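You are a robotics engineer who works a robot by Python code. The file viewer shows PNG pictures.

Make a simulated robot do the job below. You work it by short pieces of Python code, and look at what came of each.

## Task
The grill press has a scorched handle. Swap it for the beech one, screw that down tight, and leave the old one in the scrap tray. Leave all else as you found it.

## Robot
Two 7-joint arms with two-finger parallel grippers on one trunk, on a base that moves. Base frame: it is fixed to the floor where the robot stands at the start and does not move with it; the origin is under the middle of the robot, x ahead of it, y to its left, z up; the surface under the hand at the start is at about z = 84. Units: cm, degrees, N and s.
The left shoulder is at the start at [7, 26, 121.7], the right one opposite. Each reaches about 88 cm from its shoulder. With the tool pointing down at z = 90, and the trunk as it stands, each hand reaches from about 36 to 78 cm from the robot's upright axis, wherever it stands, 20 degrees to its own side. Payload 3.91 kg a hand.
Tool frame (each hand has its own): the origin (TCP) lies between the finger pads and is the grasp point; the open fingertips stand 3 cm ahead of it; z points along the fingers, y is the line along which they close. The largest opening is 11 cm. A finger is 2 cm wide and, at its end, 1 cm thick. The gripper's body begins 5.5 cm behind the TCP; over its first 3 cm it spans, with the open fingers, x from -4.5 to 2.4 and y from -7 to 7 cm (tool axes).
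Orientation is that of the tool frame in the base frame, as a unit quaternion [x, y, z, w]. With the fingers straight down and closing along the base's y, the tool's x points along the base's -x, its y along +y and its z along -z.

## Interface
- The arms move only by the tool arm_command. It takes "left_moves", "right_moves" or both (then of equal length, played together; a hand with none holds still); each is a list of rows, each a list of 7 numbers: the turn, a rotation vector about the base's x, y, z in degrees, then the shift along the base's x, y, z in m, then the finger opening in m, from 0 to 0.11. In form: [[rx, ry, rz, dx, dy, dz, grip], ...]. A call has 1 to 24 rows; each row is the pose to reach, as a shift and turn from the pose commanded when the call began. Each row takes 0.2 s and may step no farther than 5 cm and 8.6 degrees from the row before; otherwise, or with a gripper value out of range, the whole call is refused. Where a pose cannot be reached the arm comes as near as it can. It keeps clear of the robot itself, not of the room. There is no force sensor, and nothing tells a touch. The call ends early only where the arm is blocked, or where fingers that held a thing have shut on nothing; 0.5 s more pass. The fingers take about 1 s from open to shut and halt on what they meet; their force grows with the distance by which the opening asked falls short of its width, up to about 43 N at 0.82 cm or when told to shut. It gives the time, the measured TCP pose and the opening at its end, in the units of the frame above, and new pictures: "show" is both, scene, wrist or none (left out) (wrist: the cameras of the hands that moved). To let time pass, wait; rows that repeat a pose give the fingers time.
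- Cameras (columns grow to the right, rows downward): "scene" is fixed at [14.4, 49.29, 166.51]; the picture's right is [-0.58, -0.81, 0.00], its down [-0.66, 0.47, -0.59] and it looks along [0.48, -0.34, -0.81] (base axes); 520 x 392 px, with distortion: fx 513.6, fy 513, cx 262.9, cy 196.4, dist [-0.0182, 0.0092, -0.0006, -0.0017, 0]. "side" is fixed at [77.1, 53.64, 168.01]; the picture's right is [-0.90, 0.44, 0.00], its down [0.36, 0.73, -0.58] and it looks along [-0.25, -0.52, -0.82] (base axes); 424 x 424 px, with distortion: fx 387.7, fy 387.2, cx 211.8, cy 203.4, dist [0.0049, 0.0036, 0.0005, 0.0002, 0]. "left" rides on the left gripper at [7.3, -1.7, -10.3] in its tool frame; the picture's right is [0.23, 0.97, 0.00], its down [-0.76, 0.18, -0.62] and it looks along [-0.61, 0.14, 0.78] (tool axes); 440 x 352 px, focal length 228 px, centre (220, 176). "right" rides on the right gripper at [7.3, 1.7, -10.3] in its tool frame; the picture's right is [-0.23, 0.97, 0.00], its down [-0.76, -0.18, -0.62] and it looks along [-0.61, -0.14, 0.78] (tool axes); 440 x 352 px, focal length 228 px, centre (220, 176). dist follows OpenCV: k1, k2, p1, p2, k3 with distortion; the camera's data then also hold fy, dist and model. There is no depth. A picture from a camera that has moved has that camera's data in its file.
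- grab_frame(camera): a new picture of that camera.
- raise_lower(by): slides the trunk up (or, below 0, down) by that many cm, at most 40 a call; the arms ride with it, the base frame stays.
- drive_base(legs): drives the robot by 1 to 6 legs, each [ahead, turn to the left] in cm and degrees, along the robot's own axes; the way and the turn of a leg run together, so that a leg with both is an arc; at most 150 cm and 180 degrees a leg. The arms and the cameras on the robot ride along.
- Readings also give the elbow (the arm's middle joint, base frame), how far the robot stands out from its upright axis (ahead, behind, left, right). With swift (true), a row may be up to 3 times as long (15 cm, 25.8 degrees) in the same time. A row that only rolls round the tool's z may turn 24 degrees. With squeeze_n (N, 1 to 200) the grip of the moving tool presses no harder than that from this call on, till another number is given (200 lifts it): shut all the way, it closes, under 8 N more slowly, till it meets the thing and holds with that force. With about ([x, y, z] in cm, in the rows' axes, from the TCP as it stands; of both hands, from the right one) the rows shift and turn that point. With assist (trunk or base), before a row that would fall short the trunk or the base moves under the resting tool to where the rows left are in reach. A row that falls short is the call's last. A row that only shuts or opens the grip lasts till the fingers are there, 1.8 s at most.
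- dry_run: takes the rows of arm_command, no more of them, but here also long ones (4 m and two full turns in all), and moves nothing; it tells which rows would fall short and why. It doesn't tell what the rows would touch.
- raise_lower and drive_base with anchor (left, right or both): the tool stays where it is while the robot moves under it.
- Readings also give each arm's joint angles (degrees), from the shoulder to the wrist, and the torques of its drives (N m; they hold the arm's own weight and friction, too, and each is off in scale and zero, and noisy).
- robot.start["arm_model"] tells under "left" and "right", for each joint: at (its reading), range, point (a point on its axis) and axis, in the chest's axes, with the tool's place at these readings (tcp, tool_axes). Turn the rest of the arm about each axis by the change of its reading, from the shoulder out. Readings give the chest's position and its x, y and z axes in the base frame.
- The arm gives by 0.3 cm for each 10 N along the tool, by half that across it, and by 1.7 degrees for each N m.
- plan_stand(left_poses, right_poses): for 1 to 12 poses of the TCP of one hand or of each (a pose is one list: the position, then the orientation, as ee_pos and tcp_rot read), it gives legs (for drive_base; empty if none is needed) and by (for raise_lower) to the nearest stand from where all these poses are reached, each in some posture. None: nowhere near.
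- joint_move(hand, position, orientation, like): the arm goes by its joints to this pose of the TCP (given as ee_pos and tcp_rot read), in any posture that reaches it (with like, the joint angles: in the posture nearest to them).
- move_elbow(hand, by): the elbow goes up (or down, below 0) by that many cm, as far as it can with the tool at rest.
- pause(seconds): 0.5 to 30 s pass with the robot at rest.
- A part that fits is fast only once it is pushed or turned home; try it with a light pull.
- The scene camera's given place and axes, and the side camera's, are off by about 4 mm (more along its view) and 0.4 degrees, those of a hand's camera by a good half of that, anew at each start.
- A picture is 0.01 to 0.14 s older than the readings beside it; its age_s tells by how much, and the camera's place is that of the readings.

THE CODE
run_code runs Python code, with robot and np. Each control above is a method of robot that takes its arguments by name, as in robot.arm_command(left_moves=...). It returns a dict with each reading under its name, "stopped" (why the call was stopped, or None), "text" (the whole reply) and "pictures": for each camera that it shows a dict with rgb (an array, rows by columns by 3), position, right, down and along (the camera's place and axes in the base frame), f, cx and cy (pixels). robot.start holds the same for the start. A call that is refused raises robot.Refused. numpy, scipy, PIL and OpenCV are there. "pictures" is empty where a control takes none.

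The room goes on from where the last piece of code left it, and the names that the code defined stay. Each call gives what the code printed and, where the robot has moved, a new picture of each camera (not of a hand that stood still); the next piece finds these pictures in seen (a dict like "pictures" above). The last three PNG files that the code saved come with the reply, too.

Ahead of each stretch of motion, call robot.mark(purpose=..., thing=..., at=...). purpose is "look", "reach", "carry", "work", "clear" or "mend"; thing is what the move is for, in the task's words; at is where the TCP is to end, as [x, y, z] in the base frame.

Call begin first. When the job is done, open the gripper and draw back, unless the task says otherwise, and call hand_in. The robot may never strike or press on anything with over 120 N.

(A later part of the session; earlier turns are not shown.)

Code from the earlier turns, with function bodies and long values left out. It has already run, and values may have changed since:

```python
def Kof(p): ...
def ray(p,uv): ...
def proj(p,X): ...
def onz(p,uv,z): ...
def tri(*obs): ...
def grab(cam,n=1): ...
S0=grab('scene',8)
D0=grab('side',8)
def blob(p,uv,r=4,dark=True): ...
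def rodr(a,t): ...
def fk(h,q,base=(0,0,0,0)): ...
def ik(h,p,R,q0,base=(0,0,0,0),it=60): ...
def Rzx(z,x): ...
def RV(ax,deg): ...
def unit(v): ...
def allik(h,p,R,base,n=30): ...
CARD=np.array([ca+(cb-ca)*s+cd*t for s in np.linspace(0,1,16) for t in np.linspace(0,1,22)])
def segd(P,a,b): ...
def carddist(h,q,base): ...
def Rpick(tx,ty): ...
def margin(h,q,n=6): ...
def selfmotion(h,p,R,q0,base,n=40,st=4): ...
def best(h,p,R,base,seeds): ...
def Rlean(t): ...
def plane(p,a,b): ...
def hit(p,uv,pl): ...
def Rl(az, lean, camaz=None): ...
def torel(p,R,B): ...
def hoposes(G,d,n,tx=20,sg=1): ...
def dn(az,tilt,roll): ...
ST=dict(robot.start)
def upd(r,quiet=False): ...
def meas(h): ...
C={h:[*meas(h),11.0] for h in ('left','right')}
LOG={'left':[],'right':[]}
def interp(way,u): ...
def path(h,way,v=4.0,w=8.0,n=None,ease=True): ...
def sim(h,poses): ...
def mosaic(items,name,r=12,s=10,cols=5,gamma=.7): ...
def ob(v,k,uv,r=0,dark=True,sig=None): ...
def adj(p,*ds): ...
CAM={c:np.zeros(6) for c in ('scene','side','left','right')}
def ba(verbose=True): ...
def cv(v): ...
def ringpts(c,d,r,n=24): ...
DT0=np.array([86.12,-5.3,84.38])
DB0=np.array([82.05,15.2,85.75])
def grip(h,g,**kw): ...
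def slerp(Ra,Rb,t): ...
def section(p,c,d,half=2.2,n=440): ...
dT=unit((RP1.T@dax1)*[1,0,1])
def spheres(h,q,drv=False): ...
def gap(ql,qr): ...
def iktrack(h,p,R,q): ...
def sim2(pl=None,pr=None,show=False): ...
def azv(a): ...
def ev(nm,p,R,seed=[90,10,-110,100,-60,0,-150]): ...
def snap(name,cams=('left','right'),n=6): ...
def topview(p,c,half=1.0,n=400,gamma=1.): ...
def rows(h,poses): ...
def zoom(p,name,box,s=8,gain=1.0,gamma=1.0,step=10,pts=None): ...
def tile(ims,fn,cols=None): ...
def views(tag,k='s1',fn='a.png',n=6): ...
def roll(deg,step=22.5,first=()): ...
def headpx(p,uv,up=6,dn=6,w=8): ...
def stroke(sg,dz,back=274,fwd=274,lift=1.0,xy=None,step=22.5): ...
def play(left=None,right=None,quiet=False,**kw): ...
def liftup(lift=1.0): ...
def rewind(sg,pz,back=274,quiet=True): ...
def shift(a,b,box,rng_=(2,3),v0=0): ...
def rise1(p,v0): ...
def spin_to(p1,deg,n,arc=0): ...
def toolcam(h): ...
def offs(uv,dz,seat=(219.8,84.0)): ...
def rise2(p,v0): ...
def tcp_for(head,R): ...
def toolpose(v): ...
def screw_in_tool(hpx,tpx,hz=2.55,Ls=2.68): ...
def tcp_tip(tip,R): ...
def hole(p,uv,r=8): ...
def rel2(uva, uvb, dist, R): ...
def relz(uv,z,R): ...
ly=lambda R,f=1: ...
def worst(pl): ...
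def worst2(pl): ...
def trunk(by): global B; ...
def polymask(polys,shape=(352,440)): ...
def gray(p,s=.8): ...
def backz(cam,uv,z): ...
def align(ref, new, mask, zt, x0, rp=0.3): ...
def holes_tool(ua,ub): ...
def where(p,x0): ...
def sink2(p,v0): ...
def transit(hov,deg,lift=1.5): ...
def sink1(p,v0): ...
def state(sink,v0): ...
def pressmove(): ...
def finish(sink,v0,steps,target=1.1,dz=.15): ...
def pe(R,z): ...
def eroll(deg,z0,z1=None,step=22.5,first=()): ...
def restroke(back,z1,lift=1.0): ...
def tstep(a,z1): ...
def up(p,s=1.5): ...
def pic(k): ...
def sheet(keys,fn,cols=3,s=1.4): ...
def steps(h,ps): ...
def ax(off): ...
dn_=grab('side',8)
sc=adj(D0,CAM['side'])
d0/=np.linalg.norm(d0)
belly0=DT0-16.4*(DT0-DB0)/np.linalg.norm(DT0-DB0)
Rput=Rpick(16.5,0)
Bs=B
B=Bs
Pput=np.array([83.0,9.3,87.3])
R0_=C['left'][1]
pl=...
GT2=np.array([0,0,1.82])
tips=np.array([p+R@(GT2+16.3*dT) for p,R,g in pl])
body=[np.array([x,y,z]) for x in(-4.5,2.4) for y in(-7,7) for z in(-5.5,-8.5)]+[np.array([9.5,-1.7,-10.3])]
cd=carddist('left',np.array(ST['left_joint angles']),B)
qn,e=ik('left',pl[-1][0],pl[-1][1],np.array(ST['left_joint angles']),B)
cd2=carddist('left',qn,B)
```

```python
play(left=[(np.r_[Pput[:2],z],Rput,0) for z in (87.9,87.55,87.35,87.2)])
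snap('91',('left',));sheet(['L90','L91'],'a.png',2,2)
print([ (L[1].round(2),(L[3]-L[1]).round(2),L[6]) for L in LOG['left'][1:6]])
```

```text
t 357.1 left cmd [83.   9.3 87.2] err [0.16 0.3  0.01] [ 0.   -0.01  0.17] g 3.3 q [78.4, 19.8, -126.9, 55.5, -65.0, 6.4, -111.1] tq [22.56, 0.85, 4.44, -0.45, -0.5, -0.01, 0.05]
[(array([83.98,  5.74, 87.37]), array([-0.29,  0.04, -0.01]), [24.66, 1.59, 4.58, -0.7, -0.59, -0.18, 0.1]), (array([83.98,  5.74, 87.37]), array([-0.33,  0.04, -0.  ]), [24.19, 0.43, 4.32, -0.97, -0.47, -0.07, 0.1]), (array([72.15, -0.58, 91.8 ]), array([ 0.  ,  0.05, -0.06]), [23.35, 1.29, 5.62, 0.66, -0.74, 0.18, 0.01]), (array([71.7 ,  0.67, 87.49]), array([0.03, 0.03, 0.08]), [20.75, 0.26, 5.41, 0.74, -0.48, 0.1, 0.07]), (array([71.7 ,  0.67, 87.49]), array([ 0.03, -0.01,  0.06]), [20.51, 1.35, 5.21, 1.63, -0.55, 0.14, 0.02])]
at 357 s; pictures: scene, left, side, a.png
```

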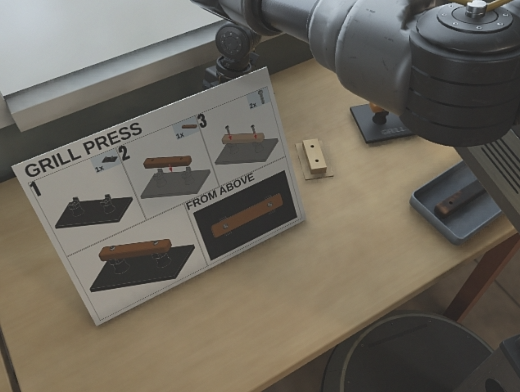

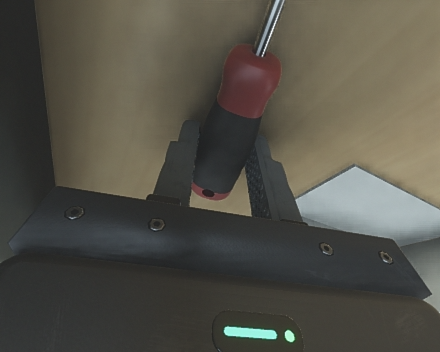

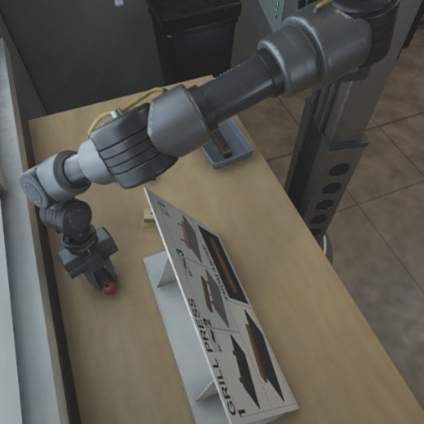

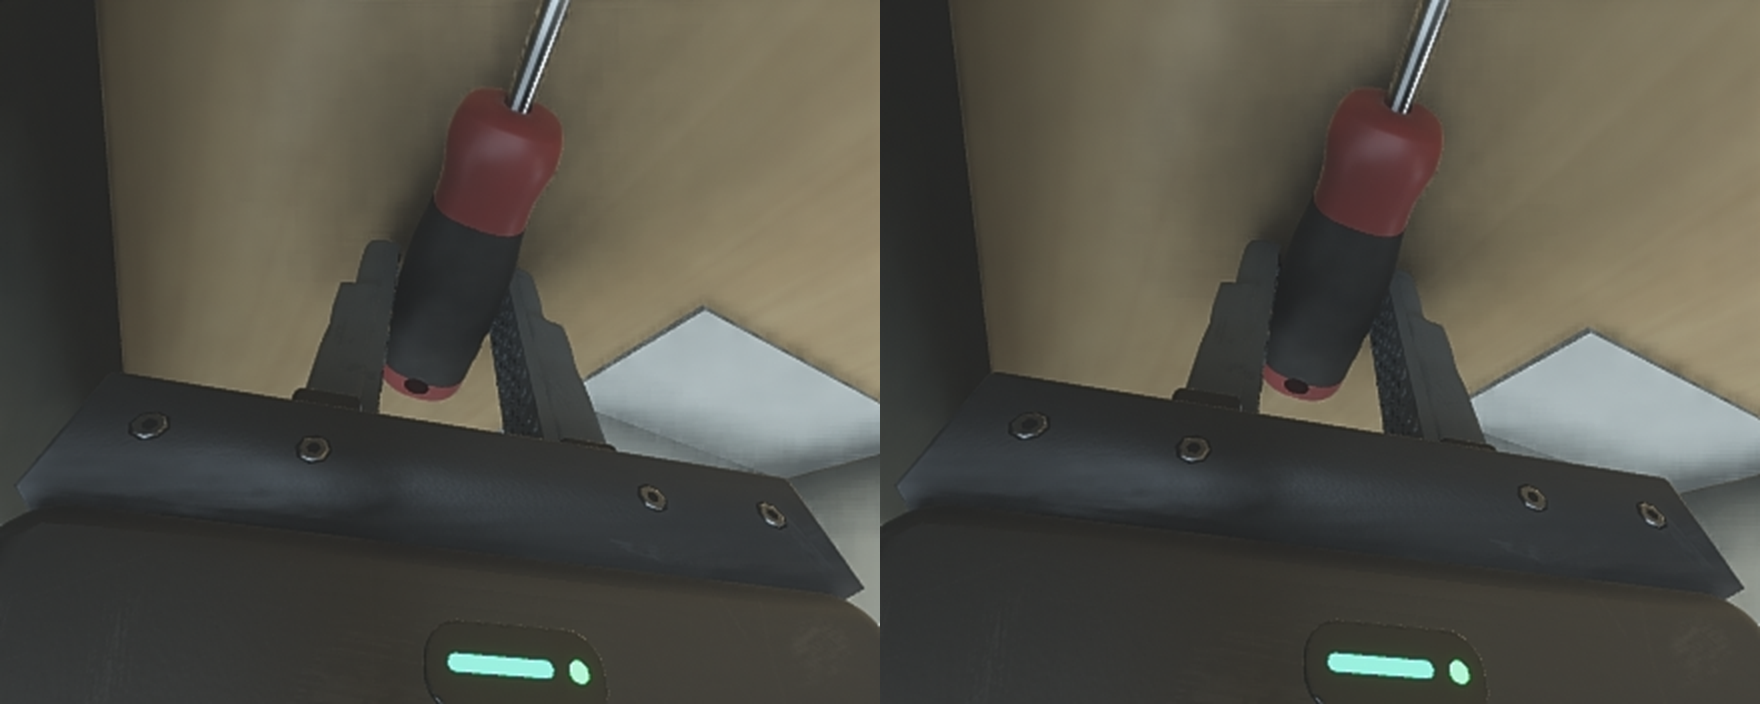

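```python
play(left=[(np.r_[Pput[:2],87.0],Rput,0)])
ze=(meas('left')[0]-C['left'][0])[2]
if ze>.08 or ST['left_joint torques'][0]<21.5:
    robot.mark(purpose='clear',thing='screwdriver',at=list(C['left'][0]))
    p=np.r_[Pput[:2],87.05]
    play(left=[(p,Rput,3.5),(p+[0,0,.1],Rput,4.0),(p+[0,0,.15],Rput,4.6)])
snap('92',('left',));sheet(['L91','L92'],'a.png',2,2)
```

```text
t 357.6 left cmd [83.   9.3 87. ] err [0.17 0.31 0.17] [-0.09  0.08  0.02] g 3.3 q [78.2, 19.6, -127.0, 54.9, -65.0, 6.6, -111.5] tq [21.87, 2.01, 3.76, 0.27, -0.04, -0.4, 0.14]
t 358.9 left cmd [83.   9.3 87.2] err [ 0.26  0.26 -0.01] [0.01 0.   0.09] g 4.64 q [78.4, 19.9, -126.9, 55.6, -64.9, 6.3, -111.2] tq [23.89, 2.36, 3.78, -0.72, -0.76, -0.22, 0.12]
at 359 s; pictures: scene, left, side, a.png
```

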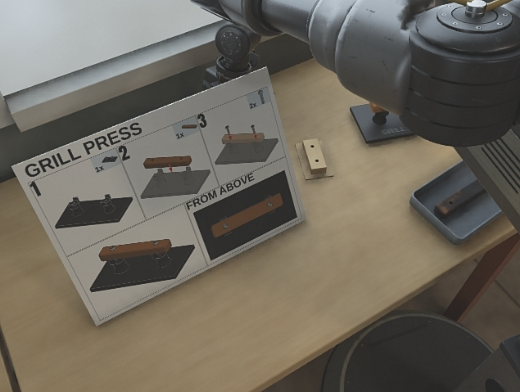

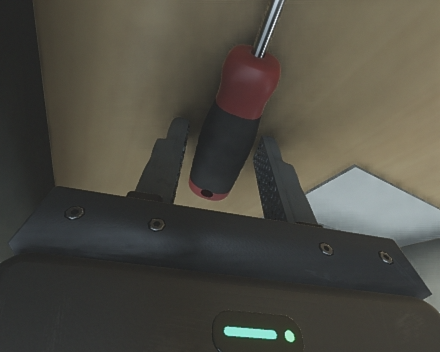

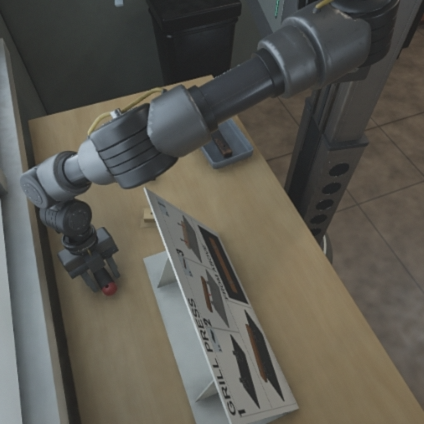

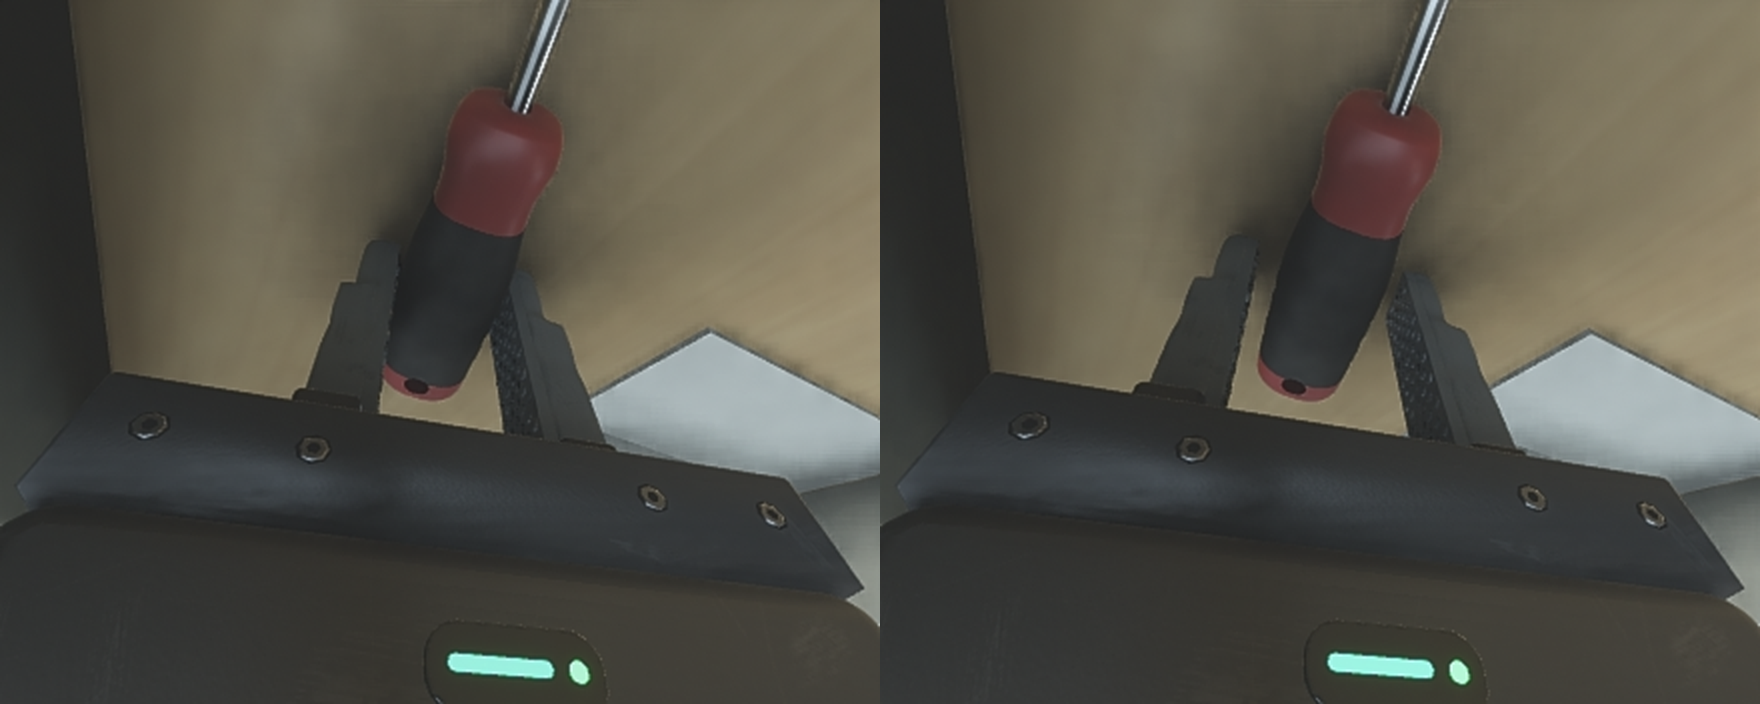

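```python
pl=path('left',[([83,8.3,90.6],None,4.8,1.2),([81,2,98],None,6,3),([76,-5,112],None,7,4)])
sim2(pl,None);print(worst2(pl[::-2][::-1]))
t=robot.dry_run(left_moves=rows('left',pl))['text'];assert 'every row' in t
robot.mark(purpose='clear',thing='screwdriver',at=[76,-5,112])
play(left=pl)
snap('93');DN=grab('side',8);SN=grab('scene',8)
sheet([D0,DN,'L93','R93'],'a.png',2,2)
```

```text
12 rows; err 0.02 marginL 14 marginR 21 card 9.9 gap 20.8 [ 114.    8. -133.   91.  -68.   27.  -78.] [ 93.  69. -93. 123. -35.  27. -12.]
every row is in reach
[[ 9.  11.1 14.4 16.  16.2 18.5]
 [13.9 17.  21.5 26.  32.3 36. ]]
t 361.7 left cmd [ 76.  -5. 112.] err [ 0.11  0.45 -0.02] [ 0.16  0.05 -0.16] g 6.84 q [111.0, 10.3, -127.4, 89.6, -74.4, 24.5, -81.0] tq [22.77, 1.32, 5.68, -1.49, -0.82, 0.14, 0.03]
at 362 s; pictures: scene, left, side, a.png
```

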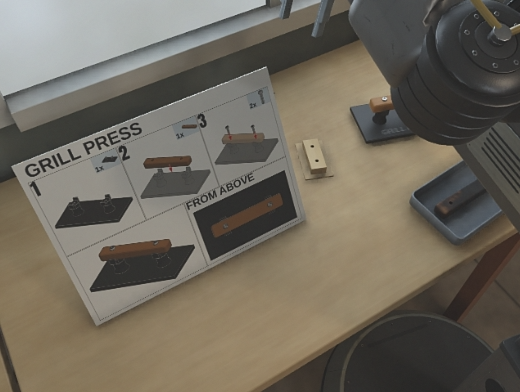

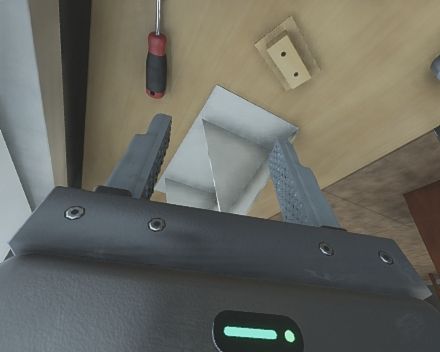

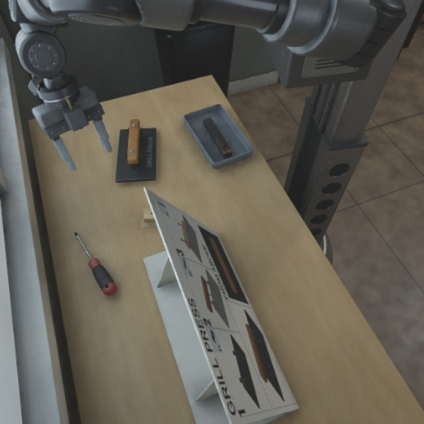

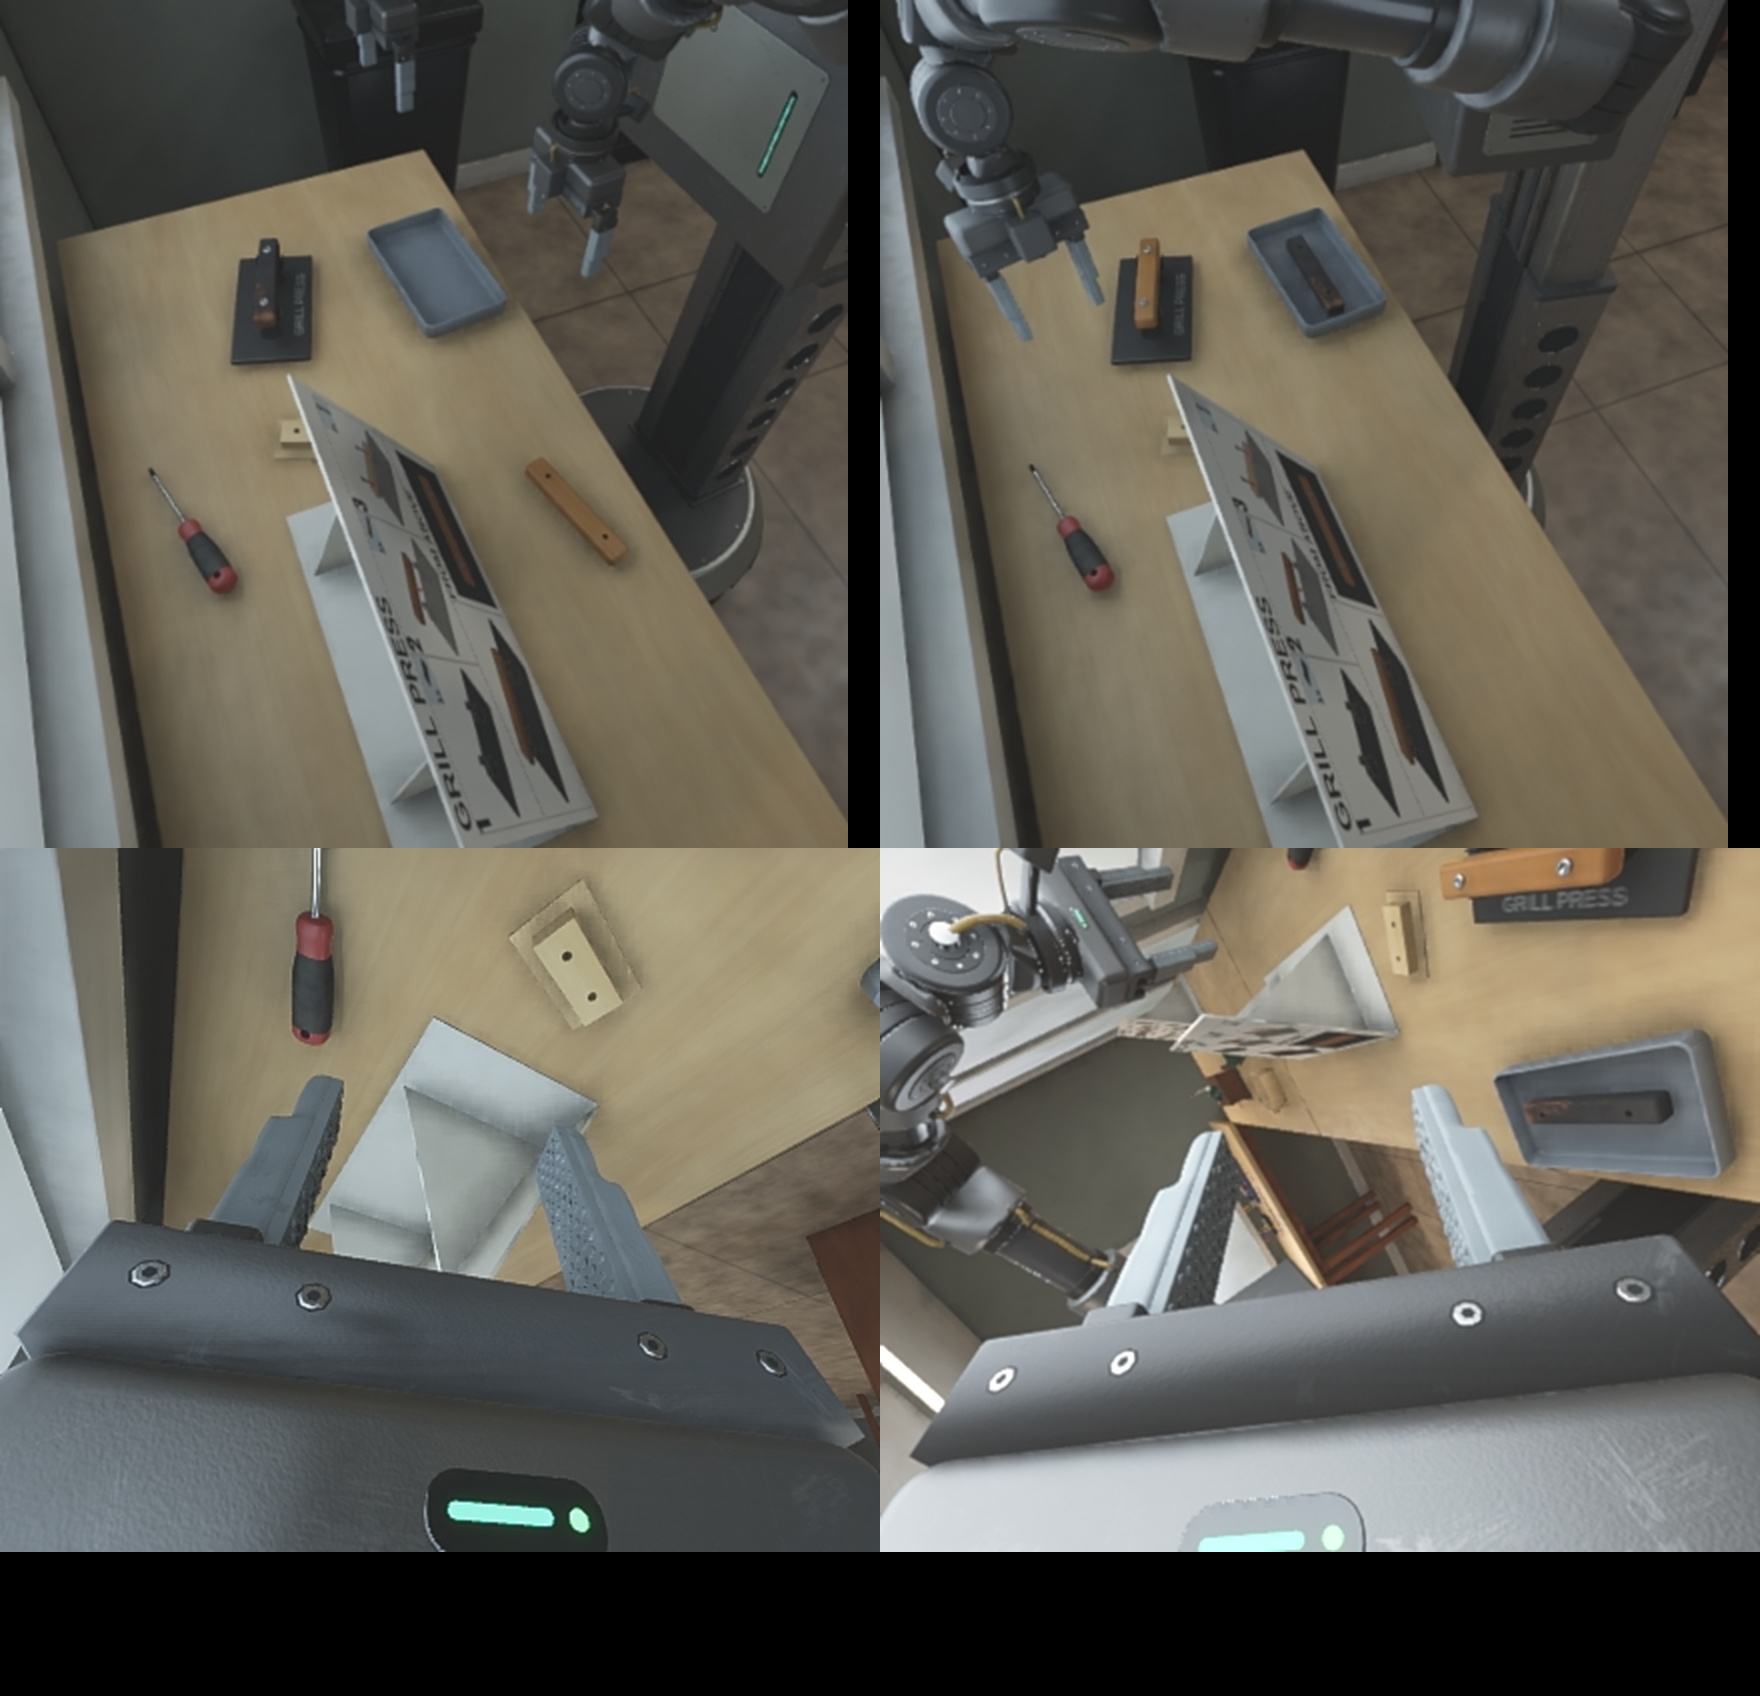

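```python
tile([zoom(D0,None,(105,108,170,190),9,gamma=.7),zoom(DN,None,(105,108,170,190),9,gamma=.7)],'a.png')
tile([zoom(S0,None,(285,80,470,250),4,gamma=.8),zoom(SN,None,(285,80,470,250),4,gamma=.8)],'b.png')
for nm,bx in dict(press=(113,168,160,186),tray=(205,160,228,172),card=(138,184,152,200),driver=(85,255,122,300),block=(135,207,149,230)).items(): print(nm,shift(D0,DN,bx,(6,6)),'px (about 0.27 cm each)')
```

```text
press [0.2 0. ] px (about 0.27 cm each)
tray [0.  0.1] px (about 0.27 cm each)
card [-0.2 -0.3] px (about 0.27 cm each)
driver [-1.1 -1.4] px (about 0.27 cm each)
block [ 2.9 -2. ] px (about 0.27 cm each)
at 362 s; pictures: a.png, b.png
```

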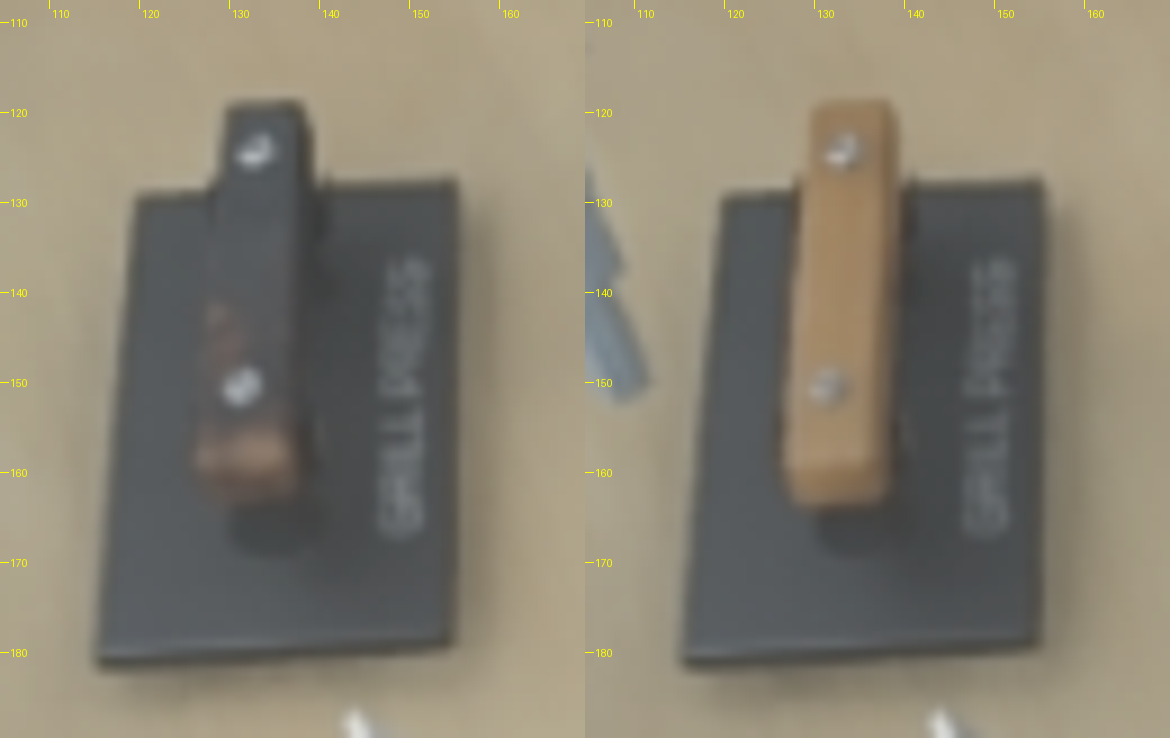

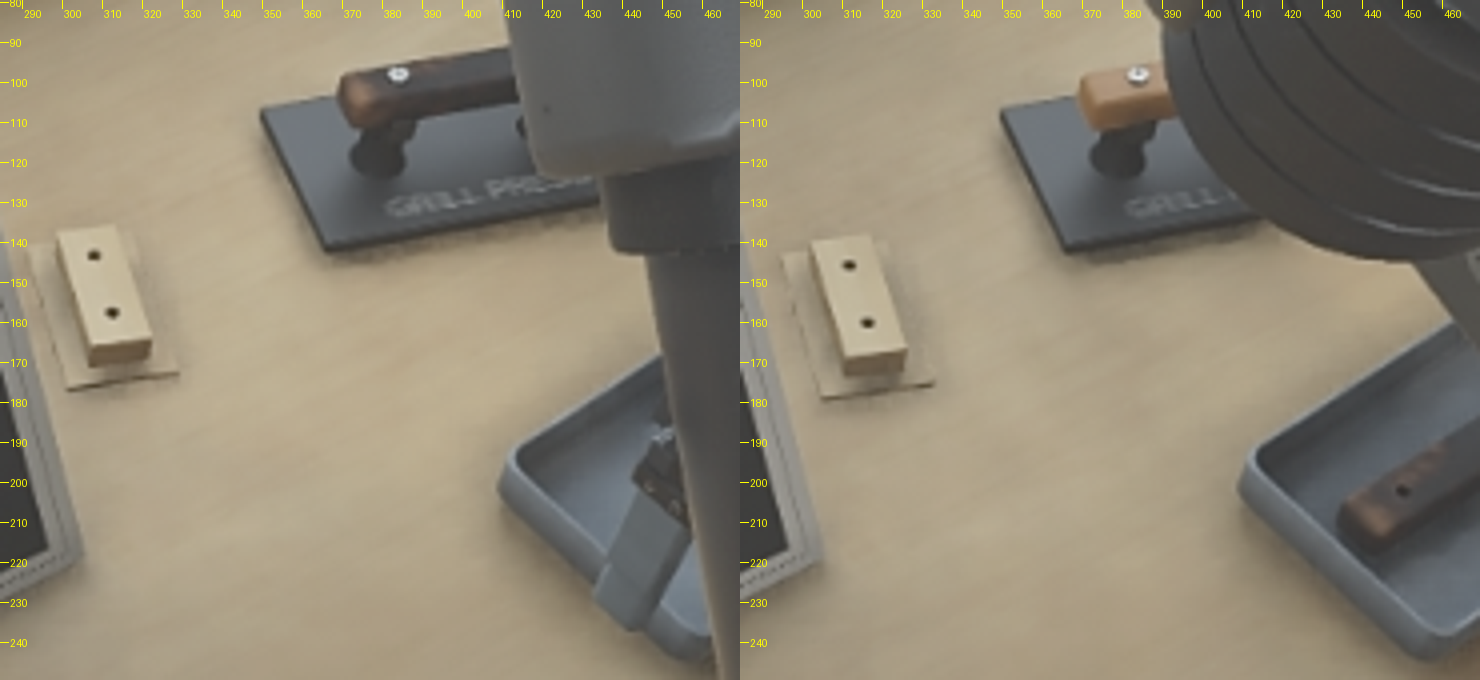

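Request:
hand_in()

```text
Handed in.
```

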